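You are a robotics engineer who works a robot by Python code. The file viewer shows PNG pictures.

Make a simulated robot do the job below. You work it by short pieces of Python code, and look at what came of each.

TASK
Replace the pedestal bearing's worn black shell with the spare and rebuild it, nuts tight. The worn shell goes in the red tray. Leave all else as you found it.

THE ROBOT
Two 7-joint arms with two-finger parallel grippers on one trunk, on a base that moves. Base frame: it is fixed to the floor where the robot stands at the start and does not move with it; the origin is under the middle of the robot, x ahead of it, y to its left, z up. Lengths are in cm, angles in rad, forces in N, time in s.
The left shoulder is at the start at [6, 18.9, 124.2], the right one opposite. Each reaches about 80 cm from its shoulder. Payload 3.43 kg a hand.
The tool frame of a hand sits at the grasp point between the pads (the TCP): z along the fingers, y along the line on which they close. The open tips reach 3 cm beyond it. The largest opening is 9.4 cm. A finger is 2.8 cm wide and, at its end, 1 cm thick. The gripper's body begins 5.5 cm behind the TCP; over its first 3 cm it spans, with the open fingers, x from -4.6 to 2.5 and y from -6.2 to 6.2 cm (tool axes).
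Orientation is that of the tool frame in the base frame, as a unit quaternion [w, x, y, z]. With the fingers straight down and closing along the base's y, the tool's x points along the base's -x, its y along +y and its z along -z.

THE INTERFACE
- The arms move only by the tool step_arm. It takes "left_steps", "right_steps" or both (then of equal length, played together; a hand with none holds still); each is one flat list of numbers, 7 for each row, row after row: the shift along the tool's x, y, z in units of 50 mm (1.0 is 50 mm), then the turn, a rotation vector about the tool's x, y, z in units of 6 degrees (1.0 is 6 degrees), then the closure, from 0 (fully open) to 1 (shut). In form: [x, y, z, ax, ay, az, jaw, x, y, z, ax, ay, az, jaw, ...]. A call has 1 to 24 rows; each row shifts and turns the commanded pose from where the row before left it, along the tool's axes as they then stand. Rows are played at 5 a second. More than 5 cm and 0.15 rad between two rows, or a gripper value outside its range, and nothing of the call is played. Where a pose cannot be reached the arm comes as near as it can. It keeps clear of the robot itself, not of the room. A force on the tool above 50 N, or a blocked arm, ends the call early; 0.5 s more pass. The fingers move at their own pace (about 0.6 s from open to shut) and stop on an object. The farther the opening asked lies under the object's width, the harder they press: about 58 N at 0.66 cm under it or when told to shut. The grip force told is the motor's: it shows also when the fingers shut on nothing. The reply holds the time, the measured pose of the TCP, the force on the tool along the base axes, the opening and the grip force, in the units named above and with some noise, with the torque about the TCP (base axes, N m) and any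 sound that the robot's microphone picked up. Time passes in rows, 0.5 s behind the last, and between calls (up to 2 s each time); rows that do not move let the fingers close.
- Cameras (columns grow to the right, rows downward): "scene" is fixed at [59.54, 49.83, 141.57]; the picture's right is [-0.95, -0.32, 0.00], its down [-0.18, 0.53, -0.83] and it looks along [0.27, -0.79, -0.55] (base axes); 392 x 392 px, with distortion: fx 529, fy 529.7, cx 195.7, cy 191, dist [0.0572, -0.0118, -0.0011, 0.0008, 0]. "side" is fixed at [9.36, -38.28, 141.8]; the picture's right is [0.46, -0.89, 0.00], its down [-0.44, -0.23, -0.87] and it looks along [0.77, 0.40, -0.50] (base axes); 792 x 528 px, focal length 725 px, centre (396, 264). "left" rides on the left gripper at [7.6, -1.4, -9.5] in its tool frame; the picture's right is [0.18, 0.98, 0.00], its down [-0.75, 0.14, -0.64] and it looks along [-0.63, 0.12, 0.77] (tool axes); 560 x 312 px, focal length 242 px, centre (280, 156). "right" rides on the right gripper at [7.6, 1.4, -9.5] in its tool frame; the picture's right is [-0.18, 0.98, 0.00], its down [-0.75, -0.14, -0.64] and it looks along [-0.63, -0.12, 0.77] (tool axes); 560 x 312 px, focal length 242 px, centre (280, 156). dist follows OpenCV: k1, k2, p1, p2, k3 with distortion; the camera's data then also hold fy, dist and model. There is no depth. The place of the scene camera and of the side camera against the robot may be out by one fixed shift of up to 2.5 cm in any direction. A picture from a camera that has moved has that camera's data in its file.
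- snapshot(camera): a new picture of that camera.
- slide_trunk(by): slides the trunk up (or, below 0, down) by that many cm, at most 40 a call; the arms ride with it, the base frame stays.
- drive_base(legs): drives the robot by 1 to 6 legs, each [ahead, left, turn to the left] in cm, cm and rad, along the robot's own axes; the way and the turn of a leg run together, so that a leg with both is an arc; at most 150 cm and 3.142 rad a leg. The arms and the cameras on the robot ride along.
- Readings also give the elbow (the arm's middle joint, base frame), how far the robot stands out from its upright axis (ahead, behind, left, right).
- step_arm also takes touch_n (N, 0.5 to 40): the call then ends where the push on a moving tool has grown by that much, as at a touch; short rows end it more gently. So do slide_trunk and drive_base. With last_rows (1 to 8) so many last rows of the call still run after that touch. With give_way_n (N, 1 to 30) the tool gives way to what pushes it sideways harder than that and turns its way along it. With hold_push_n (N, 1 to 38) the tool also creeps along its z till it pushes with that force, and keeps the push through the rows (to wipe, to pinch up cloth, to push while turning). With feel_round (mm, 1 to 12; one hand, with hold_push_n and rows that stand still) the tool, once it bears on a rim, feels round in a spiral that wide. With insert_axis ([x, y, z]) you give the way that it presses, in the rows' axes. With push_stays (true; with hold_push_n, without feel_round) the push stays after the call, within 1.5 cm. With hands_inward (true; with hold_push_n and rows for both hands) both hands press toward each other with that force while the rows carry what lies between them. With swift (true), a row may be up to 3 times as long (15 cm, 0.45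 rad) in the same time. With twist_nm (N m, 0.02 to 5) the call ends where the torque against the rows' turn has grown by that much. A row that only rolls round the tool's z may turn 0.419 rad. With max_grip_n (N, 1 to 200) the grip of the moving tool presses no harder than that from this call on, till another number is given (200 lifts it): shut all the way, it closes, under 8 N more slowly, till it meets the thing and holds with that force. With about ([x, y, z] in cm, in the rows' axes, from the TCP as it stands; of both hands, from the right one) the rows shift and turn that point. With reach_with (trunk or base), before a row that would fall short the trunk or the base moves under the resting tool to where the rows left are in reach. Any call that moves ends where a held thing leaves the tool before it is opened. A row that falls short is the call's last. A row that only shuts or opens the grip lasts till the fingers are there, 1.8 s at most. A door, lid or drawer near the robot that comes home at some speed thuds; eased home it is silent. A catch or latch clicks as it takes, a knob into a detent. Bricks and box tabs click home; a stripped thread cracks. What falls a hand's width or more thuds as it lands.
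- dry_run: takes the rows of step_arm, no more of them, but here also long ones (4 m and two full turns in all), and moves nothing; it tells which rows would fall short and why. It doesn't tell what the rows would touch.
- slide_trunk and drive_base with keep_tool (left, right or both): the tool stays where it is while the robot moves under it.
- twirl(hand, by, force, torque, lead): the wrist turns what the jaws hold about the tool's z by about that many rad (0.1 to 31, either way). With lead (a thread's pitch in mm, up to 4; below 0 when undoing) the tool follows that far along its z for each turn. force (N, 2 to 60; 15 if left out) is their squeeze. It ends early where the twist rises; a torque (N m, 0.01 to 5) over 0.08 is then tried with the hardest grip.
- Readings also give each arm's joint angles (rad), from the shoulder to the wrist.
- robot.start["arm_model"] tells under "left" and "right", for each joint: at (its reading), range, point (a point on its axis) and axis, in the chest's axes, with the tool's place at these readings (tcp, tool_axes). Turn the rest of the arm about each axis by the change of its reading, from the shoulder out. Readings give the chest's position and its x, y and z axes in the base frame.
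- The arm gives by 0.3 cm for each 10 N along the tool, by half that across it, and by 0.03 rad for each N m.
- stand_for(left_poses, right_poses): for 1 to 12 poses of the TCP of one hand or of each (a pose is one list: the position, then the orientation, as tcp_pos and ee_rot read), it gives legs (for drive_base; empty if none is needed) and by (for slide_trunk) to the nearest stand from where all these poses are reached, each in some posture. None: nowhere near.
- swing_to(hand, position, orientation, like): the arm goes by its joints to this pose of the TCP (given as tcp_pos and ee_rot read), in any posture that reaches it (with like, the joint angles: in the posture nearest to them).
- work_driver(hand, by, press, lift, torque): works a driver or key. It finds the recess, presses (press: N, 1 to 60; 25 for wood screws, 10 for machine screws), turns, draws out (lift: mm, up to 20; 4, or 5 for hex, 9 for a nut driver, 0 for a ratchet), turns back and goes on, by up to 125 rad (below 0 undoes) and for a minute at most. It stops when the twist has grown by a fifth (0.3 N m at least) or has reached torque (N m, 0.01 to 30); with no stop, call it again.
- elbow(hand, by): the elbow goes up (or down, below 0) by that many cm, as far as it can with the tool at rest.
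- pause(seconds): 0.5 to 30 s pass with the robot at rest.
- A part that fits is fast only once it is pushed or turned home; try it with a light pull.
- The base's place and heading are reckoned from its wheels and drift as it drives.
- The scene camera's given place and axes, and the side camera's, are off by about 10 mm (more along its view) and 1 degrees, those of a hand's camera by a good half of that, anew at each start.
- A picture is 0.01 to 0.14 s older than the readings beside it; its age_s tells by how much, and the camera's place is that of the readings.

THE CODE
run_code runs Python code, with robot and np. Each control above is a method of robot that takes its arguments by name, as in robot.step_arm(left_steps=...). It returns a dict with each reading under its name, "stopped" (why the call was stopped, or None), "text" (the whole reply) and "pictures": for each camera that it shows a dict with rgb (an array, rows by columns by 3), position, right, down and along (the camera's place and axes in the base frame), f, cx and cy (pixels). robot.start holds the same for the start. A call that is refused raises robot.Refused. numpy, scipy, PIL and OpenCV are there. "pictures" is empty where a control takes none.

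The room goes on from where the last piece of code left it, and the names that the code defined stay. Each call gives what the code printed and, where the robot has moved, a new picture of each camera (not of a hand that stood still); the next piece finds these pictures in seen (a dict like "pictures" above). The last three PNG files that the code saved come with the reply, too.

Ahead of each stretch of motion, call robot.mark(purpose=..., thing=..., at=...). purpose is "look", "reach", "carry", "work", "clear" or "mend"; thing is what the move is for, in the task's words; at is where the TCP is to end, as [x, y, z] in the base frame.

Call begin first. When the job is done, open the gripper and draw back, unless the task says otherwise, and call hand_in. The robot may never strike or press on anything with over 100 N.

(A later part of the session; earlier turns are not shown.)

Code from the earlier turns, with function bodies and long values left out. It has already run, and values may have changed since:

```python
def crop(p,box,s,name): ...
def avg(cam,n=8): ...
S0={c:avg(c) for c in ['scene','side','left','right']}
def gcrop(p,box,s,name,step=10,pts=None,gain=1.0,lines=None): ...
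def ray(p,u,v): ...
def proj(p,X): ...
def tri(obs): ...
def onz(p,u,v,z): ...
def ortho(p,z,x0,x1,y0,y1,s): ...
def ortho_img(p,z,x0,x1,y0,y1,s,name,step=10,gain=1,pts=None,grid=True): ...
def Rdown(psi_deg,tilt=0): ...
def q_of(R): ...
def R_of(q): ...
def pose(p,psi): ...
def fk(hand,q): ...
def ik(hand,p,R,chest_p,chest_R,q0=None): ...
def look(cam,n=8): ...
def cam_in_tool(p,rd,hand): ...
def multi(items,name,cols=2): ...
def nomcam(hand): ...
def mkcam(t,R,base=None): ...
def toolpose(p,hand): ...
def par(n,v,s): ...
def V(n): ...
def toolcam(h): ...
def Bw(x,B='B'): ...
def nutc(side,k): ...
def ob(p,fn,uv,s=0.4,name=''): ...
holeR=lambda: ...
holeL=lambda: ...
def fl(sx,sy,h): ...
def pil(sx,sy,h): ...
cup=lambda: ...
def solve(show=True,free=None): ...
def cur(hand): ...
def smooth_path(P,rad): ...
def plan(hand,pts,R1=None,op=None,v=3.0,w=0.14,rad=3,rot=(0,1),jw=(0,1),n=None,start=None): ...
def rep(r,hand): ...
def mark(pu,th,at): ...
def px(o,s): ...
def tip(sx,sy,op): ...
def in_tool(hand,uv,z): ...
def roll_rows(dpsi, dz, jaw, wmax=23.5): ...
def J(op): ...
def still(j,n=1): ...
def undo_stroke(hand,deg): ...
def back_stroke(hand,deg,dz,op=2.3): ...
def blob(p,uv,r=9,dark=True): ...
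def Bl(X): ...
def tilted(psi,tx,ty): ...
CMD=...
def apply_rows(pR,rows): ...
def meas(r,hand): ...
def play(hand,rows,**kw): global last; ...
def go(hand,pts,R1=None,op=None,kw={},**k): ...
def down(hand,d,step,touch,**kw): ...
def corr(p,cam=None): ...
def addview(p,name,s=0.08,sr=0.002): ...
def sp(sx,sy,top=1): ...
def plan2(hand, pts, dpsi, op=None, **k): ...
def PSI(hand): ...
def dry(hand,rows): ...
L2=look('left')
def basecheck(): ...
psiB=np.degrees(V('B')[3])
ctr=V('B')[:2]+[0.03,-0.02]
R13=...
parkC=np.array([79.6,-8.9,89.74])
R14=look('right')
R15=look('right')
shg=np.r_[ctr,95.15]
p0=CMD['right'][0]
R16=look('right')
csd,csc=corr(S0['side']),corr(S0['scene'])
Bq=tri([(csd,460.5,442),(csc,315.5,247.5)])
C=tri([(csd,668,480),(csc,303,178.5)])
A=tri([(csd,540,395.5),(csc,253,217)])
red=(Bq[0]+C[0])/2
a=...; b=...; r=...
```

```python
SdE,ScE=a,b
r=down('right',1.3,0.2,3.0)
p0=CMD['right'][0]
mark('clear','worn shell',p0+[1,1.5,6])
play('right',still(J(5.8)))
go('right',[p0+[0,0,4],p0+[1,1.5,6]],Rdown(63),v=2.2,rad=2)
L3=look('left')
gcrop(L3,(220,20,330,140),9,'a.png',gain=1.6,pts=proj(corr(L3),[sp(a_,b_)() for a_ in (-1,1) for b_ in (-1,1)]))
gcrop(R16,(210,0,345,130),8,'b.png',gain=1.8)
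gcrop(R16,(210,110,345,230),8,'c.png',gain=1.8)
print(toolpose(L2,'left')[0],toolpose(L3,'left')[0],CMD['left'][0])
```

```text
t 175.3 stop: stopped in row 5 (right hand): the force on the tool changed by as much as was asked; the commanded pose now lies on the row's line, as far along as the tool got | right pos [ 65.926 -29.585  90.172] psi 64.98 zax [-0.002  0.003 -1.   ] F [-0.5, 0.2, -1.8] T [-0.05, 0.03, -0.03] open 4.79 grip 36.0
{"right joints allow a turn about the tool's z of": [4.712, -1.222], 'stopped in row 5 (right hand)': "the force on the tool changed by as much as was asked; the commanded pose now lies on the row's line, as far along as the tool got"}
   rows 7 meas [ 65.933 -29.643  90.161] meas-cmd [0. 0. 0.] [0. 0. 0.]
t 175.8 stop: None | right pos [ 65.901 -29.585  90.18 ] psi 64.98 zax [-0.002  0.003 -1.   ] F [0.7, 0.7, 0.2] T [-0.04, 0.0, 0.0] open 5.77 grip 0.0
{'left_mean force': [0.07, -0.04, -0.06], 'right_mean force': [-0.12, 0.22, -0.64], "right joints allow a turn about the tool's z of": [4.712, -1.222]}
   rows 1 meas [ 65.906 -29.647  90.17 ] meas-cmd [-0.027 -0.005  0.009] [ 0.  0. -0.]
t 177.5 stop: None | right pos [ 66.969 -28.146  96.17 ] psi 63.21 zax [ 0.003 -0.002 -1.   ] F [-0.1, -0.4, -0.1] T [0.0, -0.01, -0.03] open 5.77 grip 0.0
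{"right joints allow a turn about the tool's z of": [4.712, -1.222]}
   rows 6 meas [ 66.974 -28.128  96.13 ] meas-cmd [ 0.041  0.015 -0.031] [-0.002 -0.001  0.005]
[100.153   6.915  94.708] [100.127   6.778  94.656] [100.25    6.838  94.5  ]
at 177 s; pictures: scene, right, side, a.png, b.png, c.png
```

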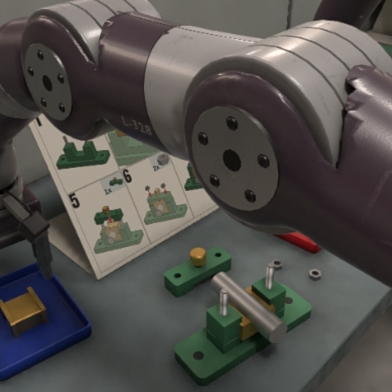

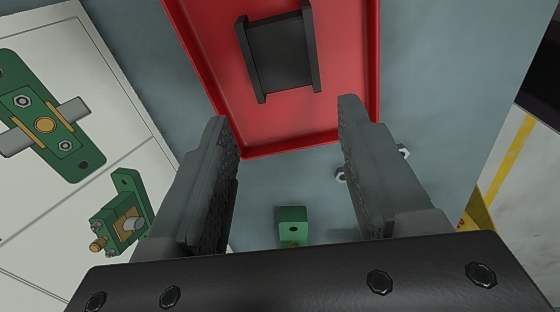

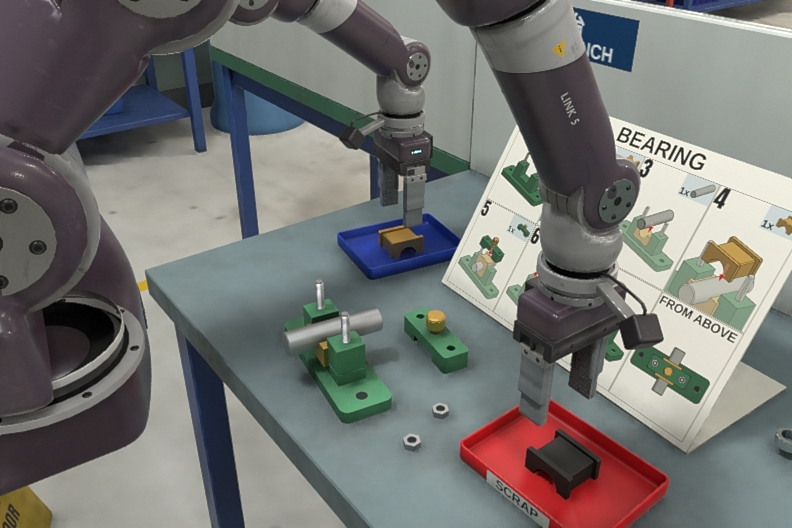

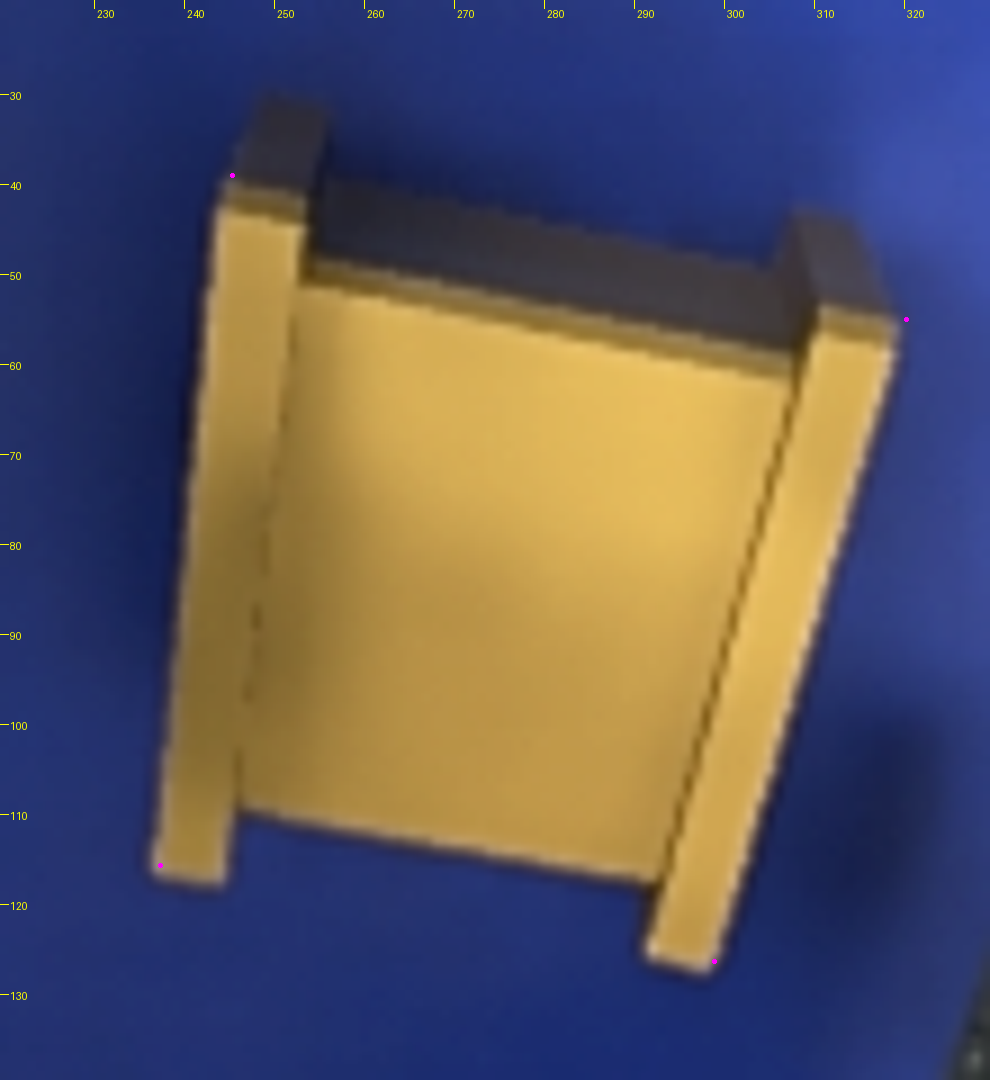

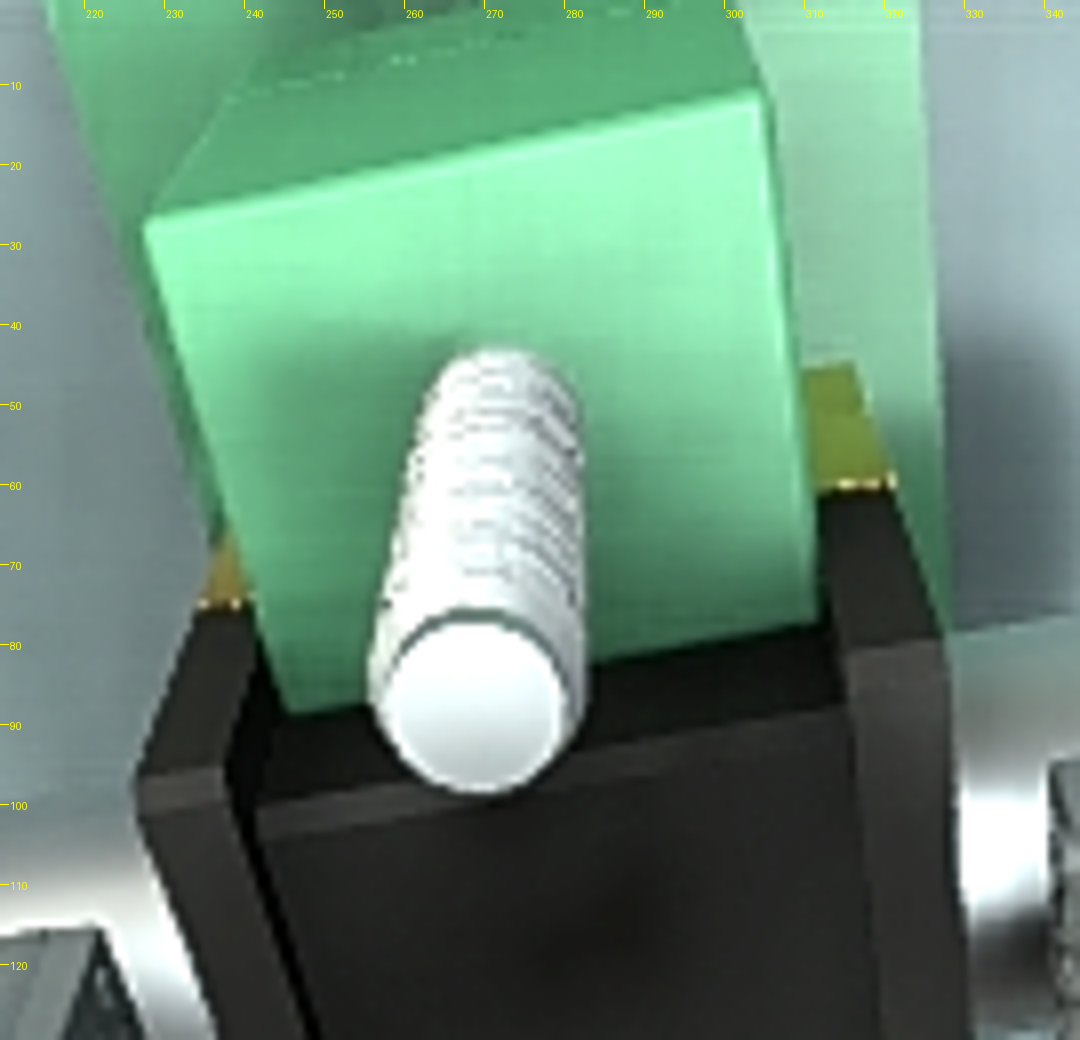

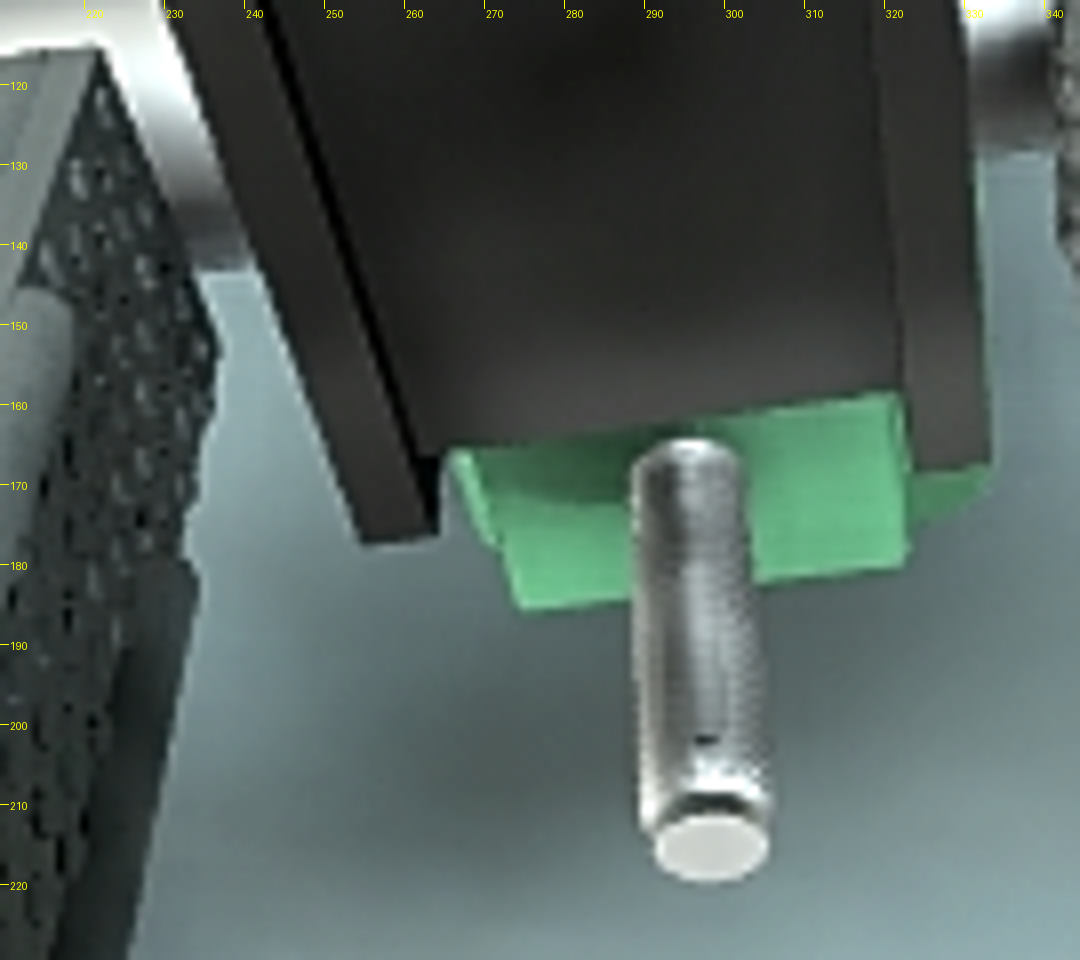

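```python
par('fwt',2.65,.2); par('pin',2.35,.3); par('fyi',1.9,.2)
addview(L3,'v_l3'); addview(R16,'v_r16')
def spt(sx,sy,B='S',y='fy',h=None): return lambda:Bw([sx*V('fwt'),sy*V(y),V('hf')-(V('hs') if B!='B' else 0)],B)
c=px((220,20),9)
for a_,XY in [((-1,-1),(217,207)),((-1,1),(897,349)),((1,-1),(152,877)),((1,1),(715,976))]: ob(L3,spt(*a_),c(*XY),.4,'l3 sp')
for a_,XY in [((-1,-1),(307,225)),((-1,1),(816,331)),((1,-1),(226,888)),((1,1),(642,960))]: ob(L3,spt(*a_,y='fyi'),c(*XY),.4,'l3 spi')
for a_,XY in [((-1,-1,0),(258,90)),((-1,1,0),(856,219))]: ob(L3,sp(*a_),c(*XY),.7,'l3 spb')
c=px((210,0),8); c2=px((210,110),8)
for a_,uv in [((-1,-1,'hp'),c(142,222)),((-1,1,'hp'),c(765,85)),((1,-1,'hp'),c2(518,612)),((1,1,'hp'),c2(906,567))]: ob(R16,pil(*a_),uv,.5,'r16 pil')
def pili(sx,sy): return lambda:Bw([sx*V('pin'),sy*V('pw'),V('hp')])
ob(R16,pili(-1,-1),c(287,716),.6,'r16 pin'); ob(R16,pili(-1,1),c(819,623),.6,'r16 pin')
stud=lambda s:(lambda:Bw([s*V('ds'),0,V('hst')]))
ob(R16,stud(-1),c(475,709),.4,'r16 stud'); ob(R16,stud(1),c2(711,847),.4,'r16 stud')
for a_,uv in [((-1,-1),c(140,818)),((-1,1),c(948,670)),((1,-1),c2(361,547)),((1,1),c2(992,463))]: ob(R16,spt(*a_,B='B'),uv,.7,'r16 fl')
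c=px((275,270),7)
ob(SdE,stud(-1),c(488,308),.4,'sdE stud'); ob(SdE,stud(1),c(308,81),.4,'sdE stud')
c=px((168,235),7)
ob(ScE,stud(1),c(394,390),.5,'scE stud')
solve()
csd,csc=corr(SdE),corr(ScE)
print(tri([(csd,450.5,347.3),(csc,217.5,254.3)]),tri([(csd,440.2,407.8),(csc,276.7,262.3)]))
```

```text
c_right [-0.196 -0.703  1.019 -0.016 -0.004 -0.001] +- [0.021 0.044 0.064 0.002 0.002 0.002]
c_left [ 0.358  0.366  0.499 -0.002  0.007 -0.011] +- [0.023 0.049 0.066 0.003 0.002 0.002]
c_side [ 2.041  0.725  0.692  0.001 -0.004 -0.005] +- [0.196 0.208 0.285 0.002 0.002 0.002]
c_scene [-0.757  0.662  0.576  0.017  0.002  0.017] +- [0.311 0.352 0.204 0.005 0.004 0.002]
tipx [1.382] +- [0.014]
tipy [4.777] +- [0.018]
tipz [3.034] +- [0.048]
scr [ 2.396  2.172  3.961 -6.336] +- [0.052 0.02  0.035 0.063]
B [70.061  0.16  85.009  0.959] +- [0.036 0.029 0.055 0.002]
dh [8.018] +- [0.026]
ds [3.905] +- [0.014]
hn [9.861] +- [0.054]
rn [0.999] +- [0.006]
fw [2.786] +- [0.017]
fy [2.411] +- [0.012]
hf [8.013] +- [0.057]
hs [5.42] +- [0.062]
pl [5.382] +- [0.021]
pw [1.761] +- [0.011]
hc [9.11] +- [0.069]
hp [6.413] +- [0.058]
hcup [11.595] +- [0.073]
hb [1.525] +- [0.046]
dR [-0.003] +- [0.007]
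dL [0.037] +- [0.008]
v_r1 [ 0.08  -0.055  0.047 -0.    -0.002  0.001] +- [0.067 0.058 0.063 0.002 0.002 0.002]
v_r2 [-0.03  -0.05   0.043 -0.     0.001 -0.   ] +- [0.041 0.034 0.053 0.002 0.002 0.002]
v_r3 [-0.016  0.019  0.032  0.    -0.    -0.   ] +- [0.041 0.032 0.049 0.002 0.002 0.002]
v_r5 [ 0.091  0.048 -0.015  0.     0.001 -0.001] +- [0.051 0.042 0.04  0.002 0.002 0.002]
v_l1 [ 0.021  0.022 -0.009  0.    -0.     0.   ] +- [0.069 0.065 0.075 0.002 0.002 0.002]
S [100.246   6.841  85.518  -0.625] +- [0.082 0.067 0.109 0.004]
v_r8 [-0.042  0.004 -0.017  0.001 -0.    -0.001] +- [0.04  0.045 0.047 0.002 0.002 0.002]
hst [10.233] +- [0.057]
fwt [2.664] +- [0.017]
pin [2.362] +- [0.028]
fyi [1.796] +- [0.017]
v_l3 [-0.033  0.046 -0.138  0.     0.    -0.   ] +- [0.067 0.062 0.09  0.002 0.002 0.002]
v_r16 [0.037 0.014 0.021 0.    0.    0.   ] +- [0.036 0.035 0.043 0.002 0.002 0.002]
{'right tip': 0.55, 'right scr': 0.17, 'left tip': 0.22, 'left scr': 0.15, 'r1 nutR': 0.18, 'r1 nutL': 0.34, 'r1 hole': 0.09, 'r1 cup': 0.61, 'r1 fl': 0.41, 'r1 pil': 0.26, 'sc hL': 0.14, 'sc hR': 0.18, 'sc cup': 0.27, 'sc nR': 0.07, 'sc nL': 0.18, 'sc fl': 0.22, 'sc pil': 0.25, 'sd hR': 0.08, 'sd cup': 0.43, 'sd nR': 0.18, 'sd nL': 0.46, 'sd fl': 0.25, 'sd pil': 0.37, 'r2 hole': 0.05, 'r2 nut': 0.26, 'r2 nutb': 0.23, 'r1 nutb': 0.22, 'r2 fl': 0.43, 'r2 pil': 0.16, 'tip2': 0.29, 'sd tip': 0.33, 'sd scr': 0.17, 'sc tip': 0.42, 'r3 nut': 0.2, 'r3 hole': 0.01, 'r5 nut': 0.26, 'r5 hole': 0.05, 'r5 pil': 0.12, 'l1 sp': 0.24, 'sd sp': 0.29, 'sc sp': 0.4, 'r8 nut': 0.26, 'r8 hole': 0.14, 'r8 pil': 0.33, 'r8 stud': 0.17, 'l3 sp': 0.21, 'l3 spi': 0.1, 'l3 spb': 0.56, 'r16 pil': 0.24, 'r16 pin': 0.07, 'r16 stud': 0.14, 'r16 fl': 0.65, 'sdE stud': 0.09, 'scE stud': 0.28}
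(array([ 77.457, -12.124,  87.452]), array([0.01, 0.01])) (array([ 68.545, -14.94 ,  85.787]), array([0.01, 0.01]))
at 177 s; pictures: none, as the robot has not moved
```

```python
S=V('S'); off=(L3['tcp']+V('v_l3')[:3])-CMD['left'][0]; print(off)
spg=np.array([S[0]-off[0],S[1]-off[1],90.2])
mark('reach','spare shell',spg)
r=go('left',[spg],Rdown(np.degrees(S[3])),6.0,v=1.5)
L4=look('left',4)
r=play('left',still(1),max_grip_n=40); print(r['left_mean force'])
L5=look('left')
gcrop(L5,(205,50,345,185),8,'a.png',gain=1.6,pts=proj(corr(L5),[spt(a_,b_)() for a_ in (-1,1) for b_ in (-1,1)]))
gcrop(look('side'),(330,170,470,285),7,'b.png')
```

```text
[-0.157 -0.014  0.018]
t 180.1 stop: None | left pos [100.088   7.03   90.441] psi -35.77 zax [ 0.001 -0.001 -1.   ] F [0.1, 0.5, -0.7] T [-0.01, -0.02, 0.0] open 5.89 grip 0.1
{"left joints allow a turn about the tool's z of": [2.793, -3.142]}
   rows 6 meas [100.169   6.97   90.351] meas-cmd [-0.234  0.115  0.151] [-0.     0.     0.001]
t 181.2 stop: None | left pos [100.094   7.025  90.42 ] psi -35.77 zax [-0.    -0.001 -1.   ] F [-0.3, 0.6, 1.5] T [-0.02, -0.04, 0.01] open 4.77 grip 34.9
{'left_mean force': [-0.19, 0.35, 0.45], 'right_mean force': [0.07, -0.18, 0.02], "left joints allow a turn about the tool's z of": [2.793, -3.142]}
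   rows 1 meas [100.172   6.962  90.33 ] meas-cmd [-0.231  0.107  0.13 ] [0.    0.002 0.001]
[-0.19, 0.35, 0.45]
at 181 s; pictures: scene, left, side, a.png, b.png
```

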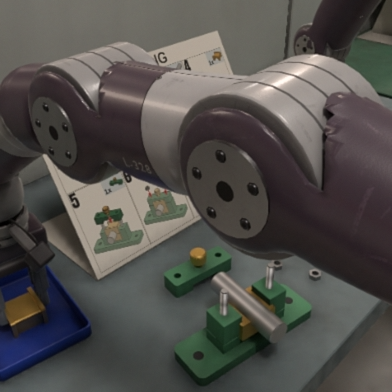

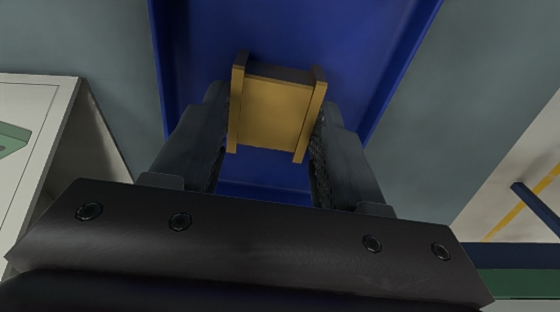

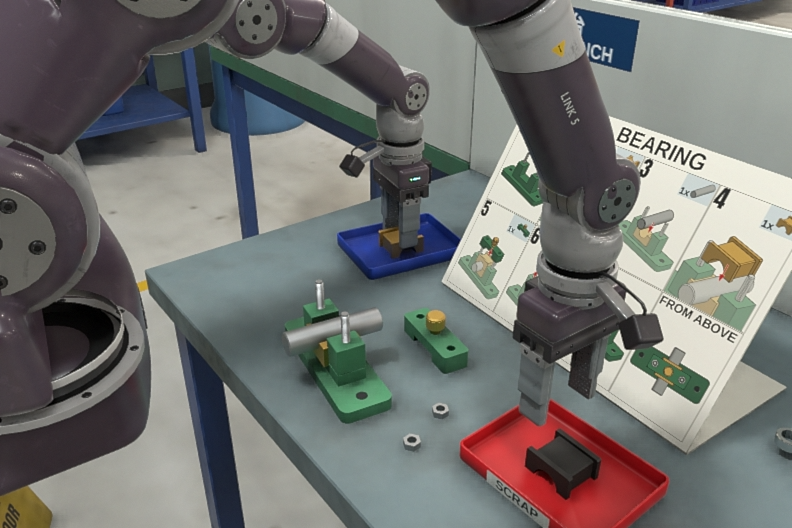

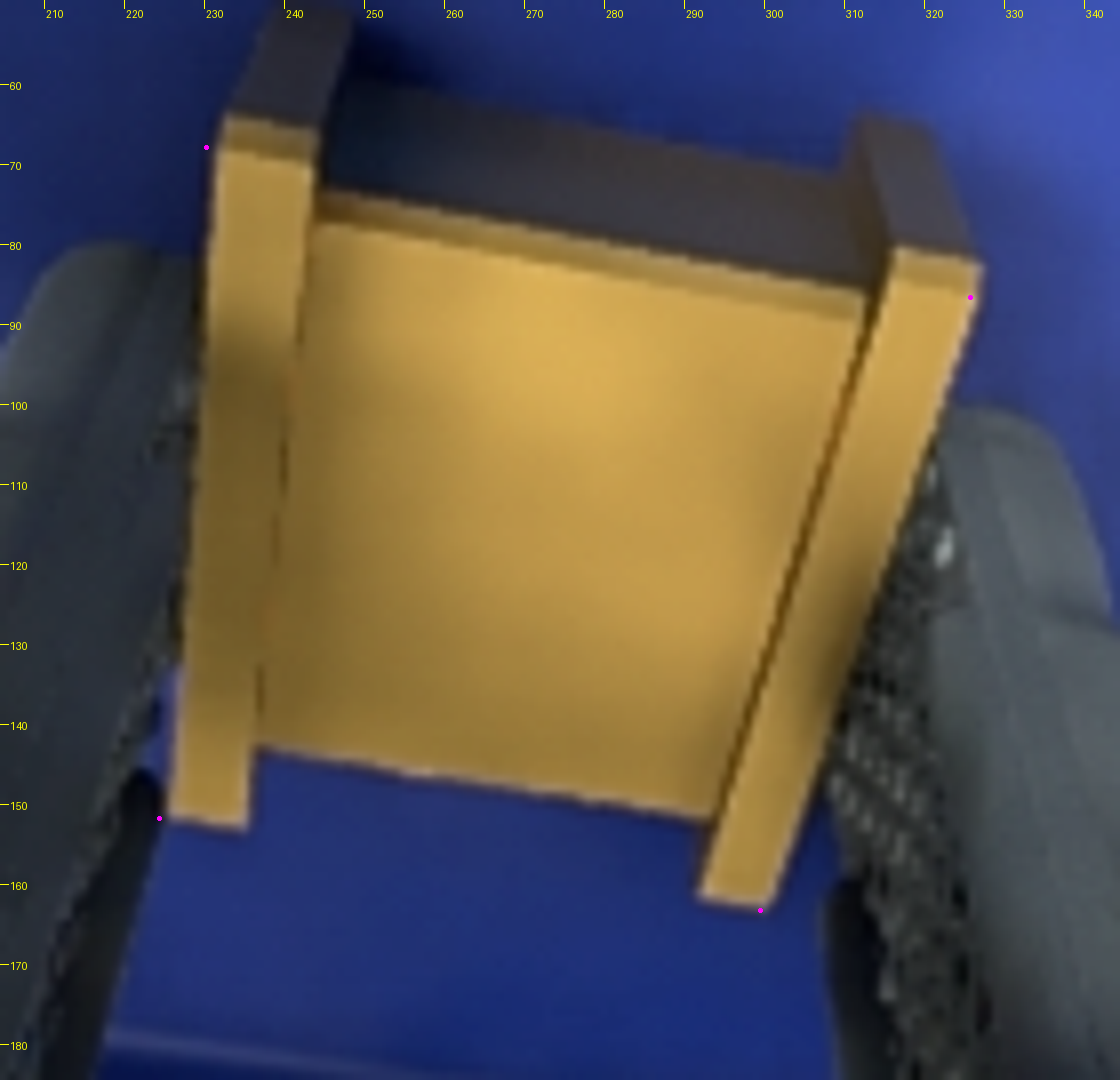

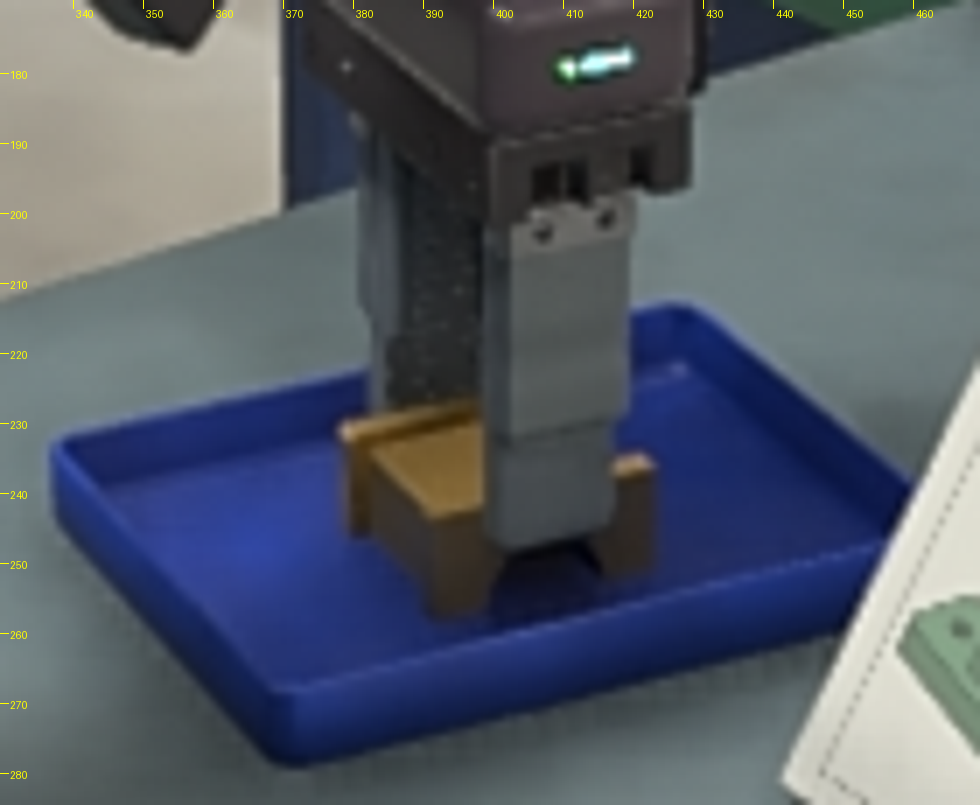

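```python
ctr=V('B')[:2]+[0.02,-0.01]
hovB=np.r_[ctr,96.9]
p0=CMD['left'][0]
rows=plan('left',[p0+[-.2,0,5],[82,3.5,103],np.r_[ctr,103],hovB],Rdown(psiB-180),start=CMD['left'],rot=(.1,.82),rad=[2.5,6,2.8],v=2.8)
print(len(rows)); t=robot.dry_run(left_steps=[float(x) for x in rows.ravel()])['text']; print(t)
if t.startswith('every'):
    mark('carry','spare shell',np.r_[ctr,95.2])
    play('left',rows)
    L6=look('left')
    gcrop(L6,(205,0,345,130),8,'a.png',gain=1.6,pts=proj(corr(L6),[pil(a_,b_,'hp')() for a_ in (-1,1) for b_ in (-1,1)]+[stud(1)(),stud(-1)(),pili(1,1)(),pili(1,-1)()]))
    gcrop(L6,(205,100,345,210),8,'b.png',gain=1.6,pts=proj(corr(L6),[pil(a_,b_,'hp')() for a_ in (-1,1) for b_ in (-1,1)]+[stud(1)(),stud(-1)()]))
    Sd6,Sc6=basecheck()
    multi([(Sd6,(290,270,380,370),7,{}),(Sc6,(200,245,290,345),7,dict(gain=1.5))],'c.png')
```

```text
18
every row is in reach
t 185.9 stop: None | left pos [69.873  0.216 97.087] psi -124.76 zax [ 0.001 -0.    -1.   ] F [-0.4, -0.1, -4.1] T [0.02, 0.04, -0.02] open 4.78 grip 34.9
{"left joints allow a turn about the tool's z of": [1.745, -4.189]}
   rows 18 meas [69.862  0.178 97.048] meas-cmd [-0.219  0.028  0.148] [-0.    -0.002  0.005]
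holes [ 0.203 -0.094] [-0.197 -0.308]
at 186 s; pictures: scene, left, side, a.png, b.png, c.png
```

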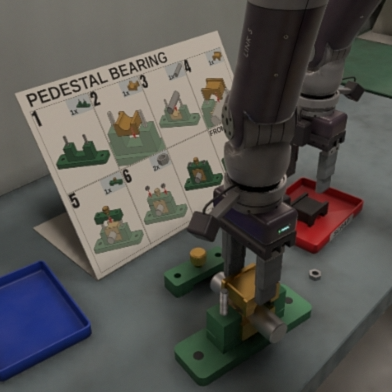

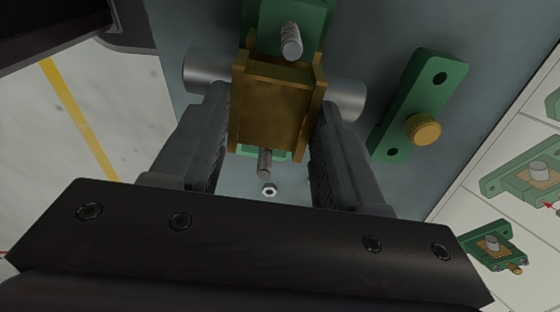

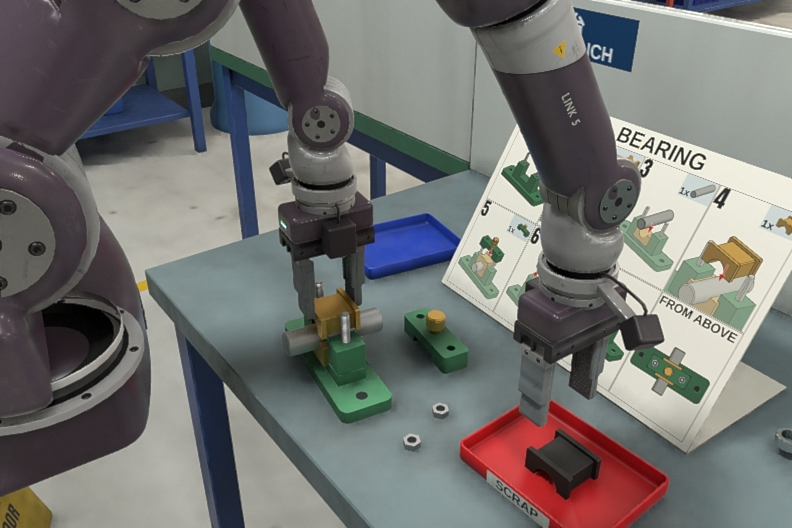

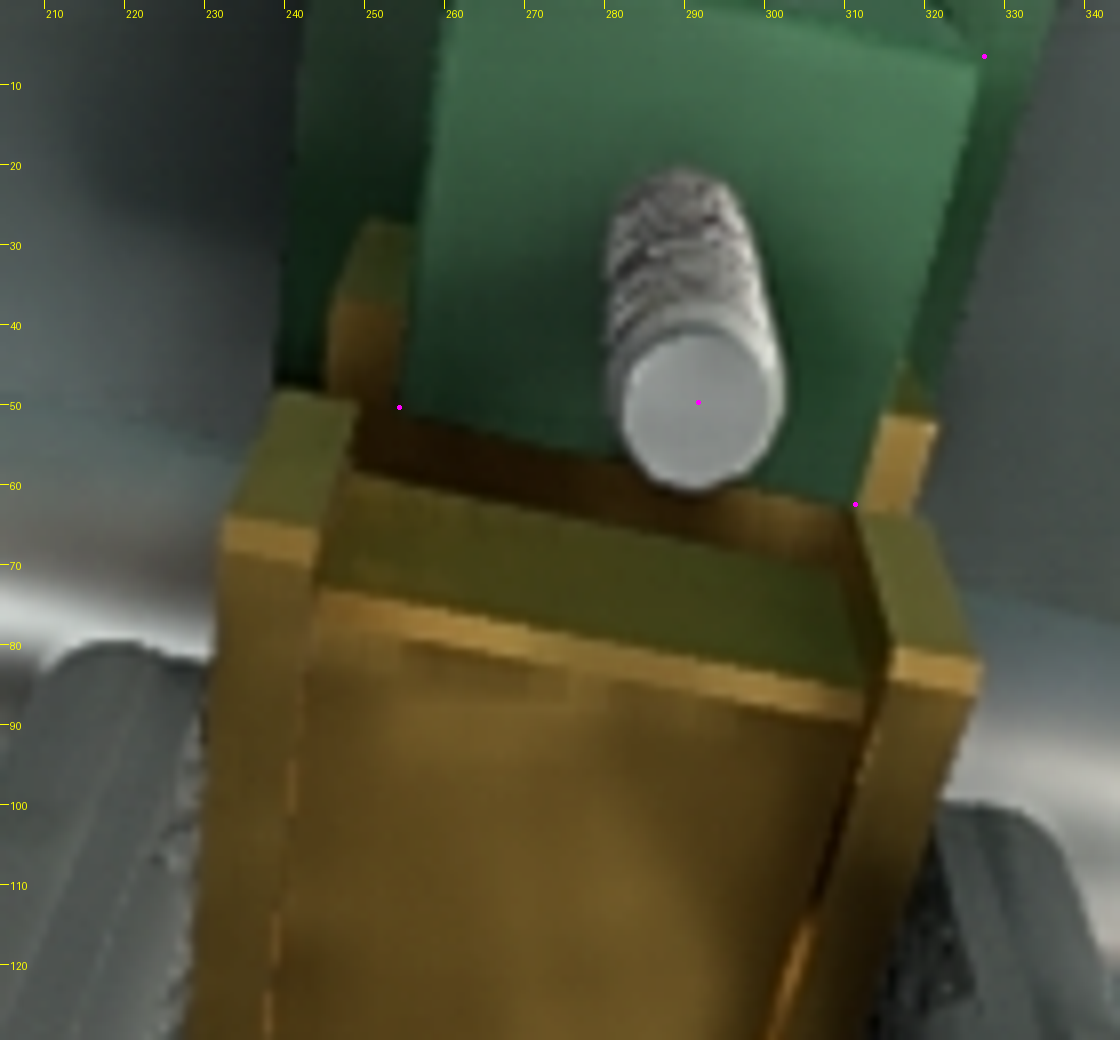

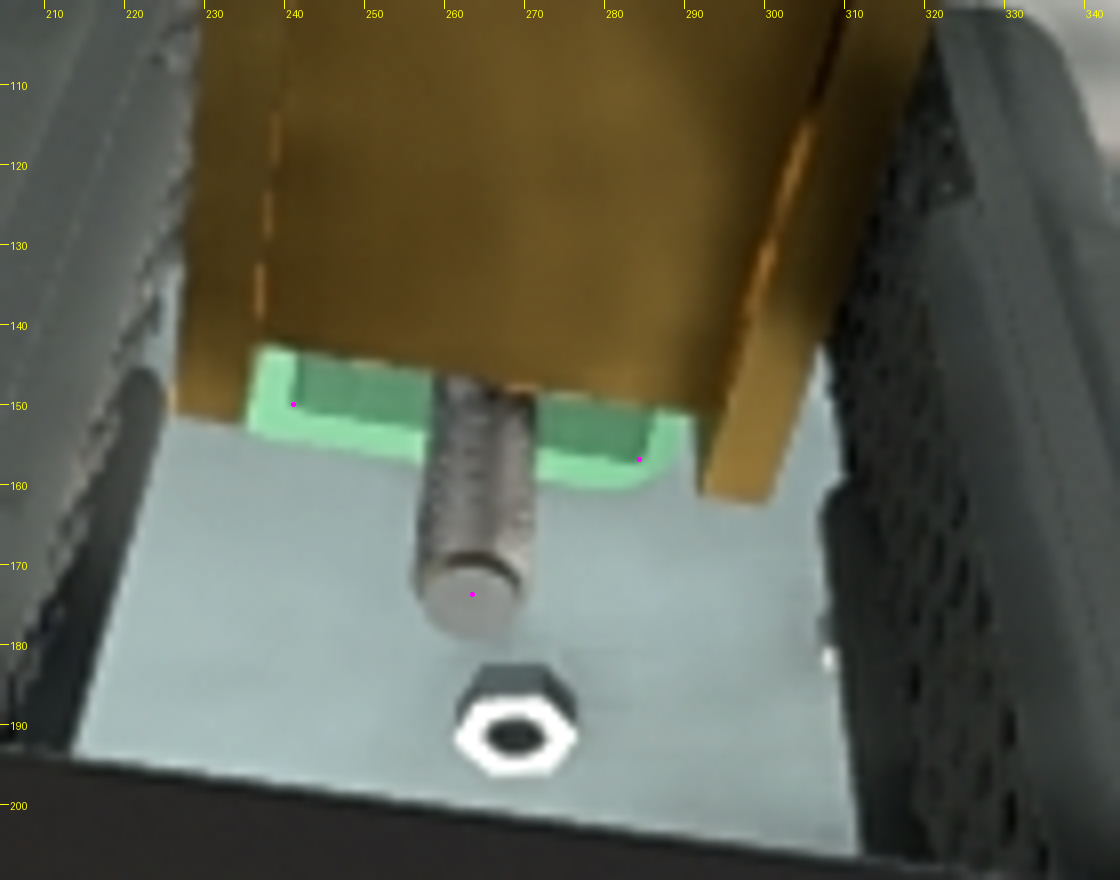

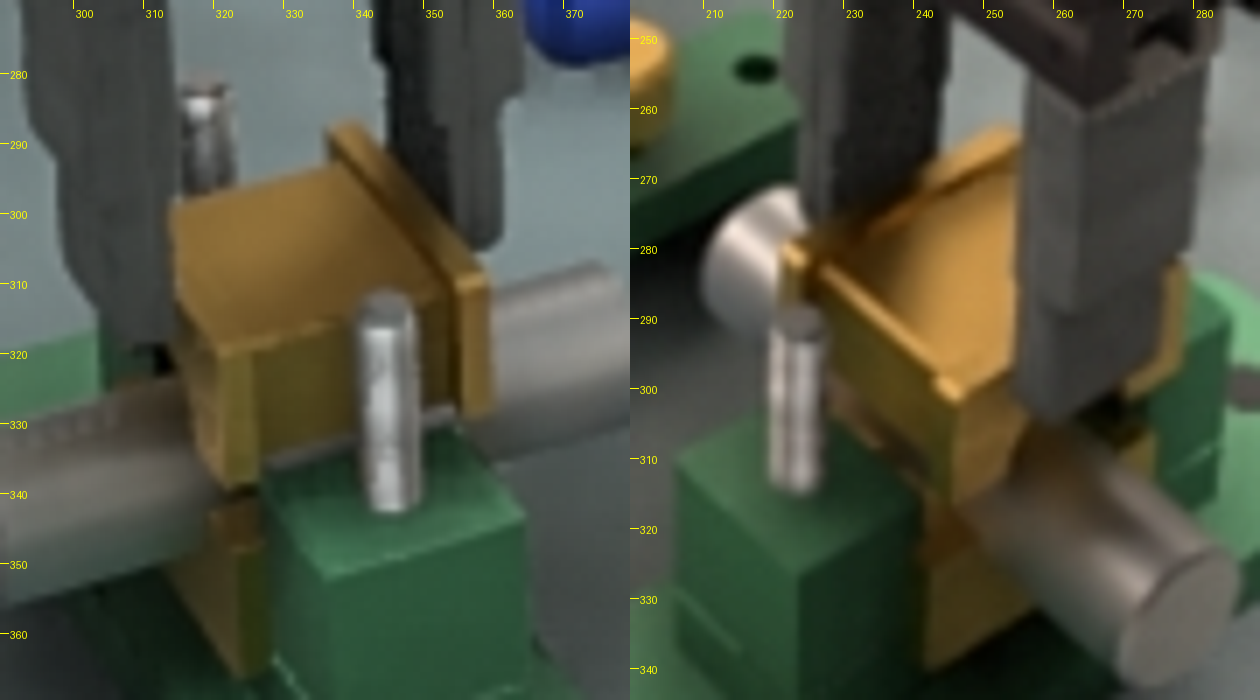

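```python
par('H',[70,.2,92.2,np.radians(psiB-180)],[1,1,1,.1]); addview(L6,'v_l6')
c=px((205,0),8); c2=px((205,100),8)
def hb_(sx,sy,y='fy',top=0): return lambda:Bw([sx*V('fw'),sy*V(y),top*(V('hf')-V('hs'))],'H')
for a_,uv in [((-1,-1),c(218,549)),((-1,1),c(976,698)),((1,-1),c2(167,417)),((1,1),c2(768,508))]: ob(L6,spt(*a_,B='H'),uv,.4,'l6 top')
for a_,uv in [((-1,-1),c(316,567)),((-1,1),c(887,679)),((1,-1),c2(248,430)),((1,1),c2(699,496))]: ob(L6,spt(*a_,B='H',y='fyi'),uv,.4,'l6 topi')
for a_,uv in [((-1,-1),c(280,385)),((-1,1),c(927,521)),((-1,-1,'fyi'),c(361,401)),((-1,1,'fyi'),c(857,507))]: ob(L6,hb_(*a_),uv,.4,'l6 bot')
for f_,uv in [(pil(1,-1,'hp'),c(982,66)),(pili(1,1),c(404,413)),(pili(1,-1),c(856,508)),(pil(-1,1,'hp'),c2(293,408)),(pil(-1,-1,'hp'),c2(644,463))]: ob(L6,f_,uv,.5,'l6 pil')
ob(L6,stud(1),c(695,411),.3,'l6 stud'); ob(L6,stud(-1),c2(471,602),.3,'l6 stud')
c=px((290,270),7)
for a_,XY in [((1,-1),(226,487)),((1,-1,'fy',1),(220,357)),((1,1),(492,412)),((1,1,'fy',1),(487,272)),((-1,1,'fy',1),(355,120))]: ob(Sd6,hb_(*a_),c(*XY),.6,'sd6')
c=px((200,245),7)
for a_,XY in [((-1,-1),(323,507)),((-1,-1,'fy',1),(325,400)),((1,-1,'fy',1),(557,265)),((1,-1),(550,372))]: ob(Sc6,hb_(*a_),c(*XY),.6,'sc6')
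solve()
print('shell in housing frame',Bl(V('H')[:3]),np.degrees(V('H')[3]-V('B')[3])+180)
```

```text
c_right [-0.201 -0.709  1.034 -0.016 -0.004 -0.001] +- [0.02  0.043 0.063 0.002 0.002 0.001]
c_left [ 0.367  0.352  0.517 -0.002  0.006 -0.011] +- [0.02  0.047 0.064 0.002 0.002 0.001]
c_side [ 2.02   0.737  0.751  0.001 -0.004 -0.005] +- [0.189 0.199 0.28  0.002 0.002 0.002]
c_scene [-0.635  0.583  0.592  0.016  0.     0.017] +- [0.295 0.332 0.2   0.005 0.004 0.002]
tipx [1.381] +- [0.013]
tipy [4.773] +- [0.018]
tipz [3.036] +- [0.048]
scr [ 2.407  2.165  3.949 -6.327] +- [0.05  0.02  0.034 0.063]
B [70.05   0.153 85.017  0.959] +- [0.032 0.027 0.056 0.002]
dh [8.006] +- [0.025]
ds [3.899] +- [0.013]
hn [9.862] +- [0.054]
rn [0.997] +- [0.006]
fw [2.804] +- [0.014]
fy [2.402] +- [0.01]
hf [8.034] +- [0.057]
hs [5.368] +- [0.059]
pl [5.365] +- [0.019]
pw [1.756] +- [0.01]
hc [9.111] +- [0.069]
hp [6.411] +- [0.057]
hcup [11.599] +- [0.073]
hb [1.53] +- [0.047]
dR [-0.003] +- [0.007]
dL [0.037] +- [0.008]
v_r1 [ 0.087 -0.054  0.044 -0.    -0.002  0.001] +- [0.067 0.057 0.062 0.002 0.002 0.002]
v_r2 [-0.033 -0.053  0.045 -0.     0.001 -0.   ] +- [0.041 0.034 0.054 0.002 0.002 0.002]
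v_r3 [-0.019  0.018  0.041  0.     0.    -0.   ] +- [0.04  0.031 0.049 0.002 0.002 0.002]
v_r5 [ 0.08   0.048 -0.011  0.     0.    -0.001] +- [0.046 0.041 0.039 0.002 0.002 0.002]
v_l1 [ 0.02   0.035 -0.01   0.    -0.     0.   ] +- [0.069 0.065 0.075 0.002 0.002 0.002]
S [100.247   6.838  85.46   -0.625] +- [0.077 0.065 0.102 0.004]
v_r8 [-0.052 -0.01  -0.02   0.001  0.    -0.001] +- [0.038 0.042 0.046 0.002 0.002 0.002]
hst [10.227] +- [0.057]
fwt [2.656] +- [0.012]
pin [2.365] +- [0.02]
fyi [1.807] +- [0.011]
v_l3 [-0.031  0.047 -0.13   0.001  0.001 -0.   ] +- [0.066 0.061 0.084 0.002 0.002 0.002]
v_r16 [0.034 0.017 0.017 0.    0.    0.   ] +- [0.034 0.034 0.041 0.002 0.002 0.002]
H [69.76   0.047 92.009 -2.178] +- [0.034 0.031 0.064 0.003]
v_l6 [ 0.012  0.011 -0.065 -0.     0.001 -0.   ] +- [0.038 0.037 0.042 0.002 0.002 0.002]
{'right tip': 0.54, 'right scr': 0.17, 'left tip': 0.23, 'left scr': 0.13, 'r1 nutR': 0.17, 'r1 nutL': 0.34, 'r1 hole': 0.1, 'r1 cup': 0.64, 'r1 fl': 0.58, 'r1 pil': 0.28, 'sc hL': 0.15, 'sc hR': 0.18, 'sc cup': 0.26, 'sc nR': 0.11, 'sc nL': 0.16, 'sc fl': 0.35, 'sc pil': 0.21, 'sd hR': 0.1, 'sd cup': 0.41, 'sd nR': 0.19, 'sd nL': 0.44, 'sd fl': 0.42, 'sd pil': 0.36, 'r2 hole': 0.07, 'r2 nut': 0.25, 'r2 nutb': 0.23, 'r1 nutb': 0.22, 'r2 fl': 0.55, 'r2 pil': 0.14, 'tip2': 0.28, 'sd tip': 0.33, 'sd scr': 0.21, 'sc tip': 0.45, 'r3 nut': 0.19, 'r3 hole': 0.01, 'r5 nut': 0.26, 'r5 hole': 0.03, 'r5 pil': 0.15, 'l1 sp': 0.24, 'sd sp': 0.27, 'sc sp': 0.44, 'r8 nut': 0.26, 'r8 hole': 0.12, 'r8 pil': 0.36, 'r8 stud': 0.19, 'l3 sp': 0.24, 'l3 spi': 0.2, 'l3 spb': 0.3, 'r16 pil': 0.26, 'r16 pin': 0.16, 'r16 stud': 0.12, 'r16 fl': 0.57, 'sdE stud': 0.13, 'scE stud': 0.34, 'l6 top': 0.21, 'l6 topi': 0.2, 'l6 bot': 0.39, 'l6 pil': 0.33, 'l6 stud': 0.09, 'sd6':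 0.41, 'sc6': 0.38}
shell in housing frame [-0.253  0.176  6.992] 0.2565390661224001
at 186 s; pictures: none, as the robot has not moved
```

```python
d=V('B')[:2]-V('H')[:2]; print(d)
p0=CMD['left'][0]; R1=Rdown(PSI('left')-0.26)
rows=list(plan('left',[p0+[d[0],d[1],-0.15]],R1,start=CMD['left'],n=2))+[[0,0,0.16/5,0,0,0,1]]*12
mark('carry','spare shell',p0+[d[0],d[1],-1.62])
r=play('left',rows,touch_n=5)
L7=look('left'); Sd7,Sc7=basecheck()
gcrop(L7,(205,0,345,210),5,'a.png',gain=1.6)
multi([(Sd7,(290,270,380,370),7,{}),(Sc7,(200,245,290,345),7,dict(gain=1.5))],'c.png')
```

```text
[0.29  0.106]
t 189.2 stop: stopped in row 14 (left hand): the force on the tool changed by as much as was asked; the commanded pose now lies on the row's line, as far along as the tool got | left pos [70.086  0.376 95.589] psi -125.34 zax [ 0.     0.003 -1.   ] F [-0.3, 0.8, -4.1] T [0.05, 0.01, 0.01] open 4.78 grip 35.1
{"left joints allow a turn about the tool's z of": [1.745, -4.189], 'stopped in row 14 (left hand)': "the force on the tool changed by as much as was asked; the commanded pose now lies on the row's line, as far along as the tool got"}
   rows 14 meas [70.133  0.293 95.514] meas-cmd [0. 0. 0.] [0. 0. 0.]
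holes [ 0.232 -0.156] [-0.157 -0.326]
at 189 s; pictures: scene, left, side, a.png, c.png
```

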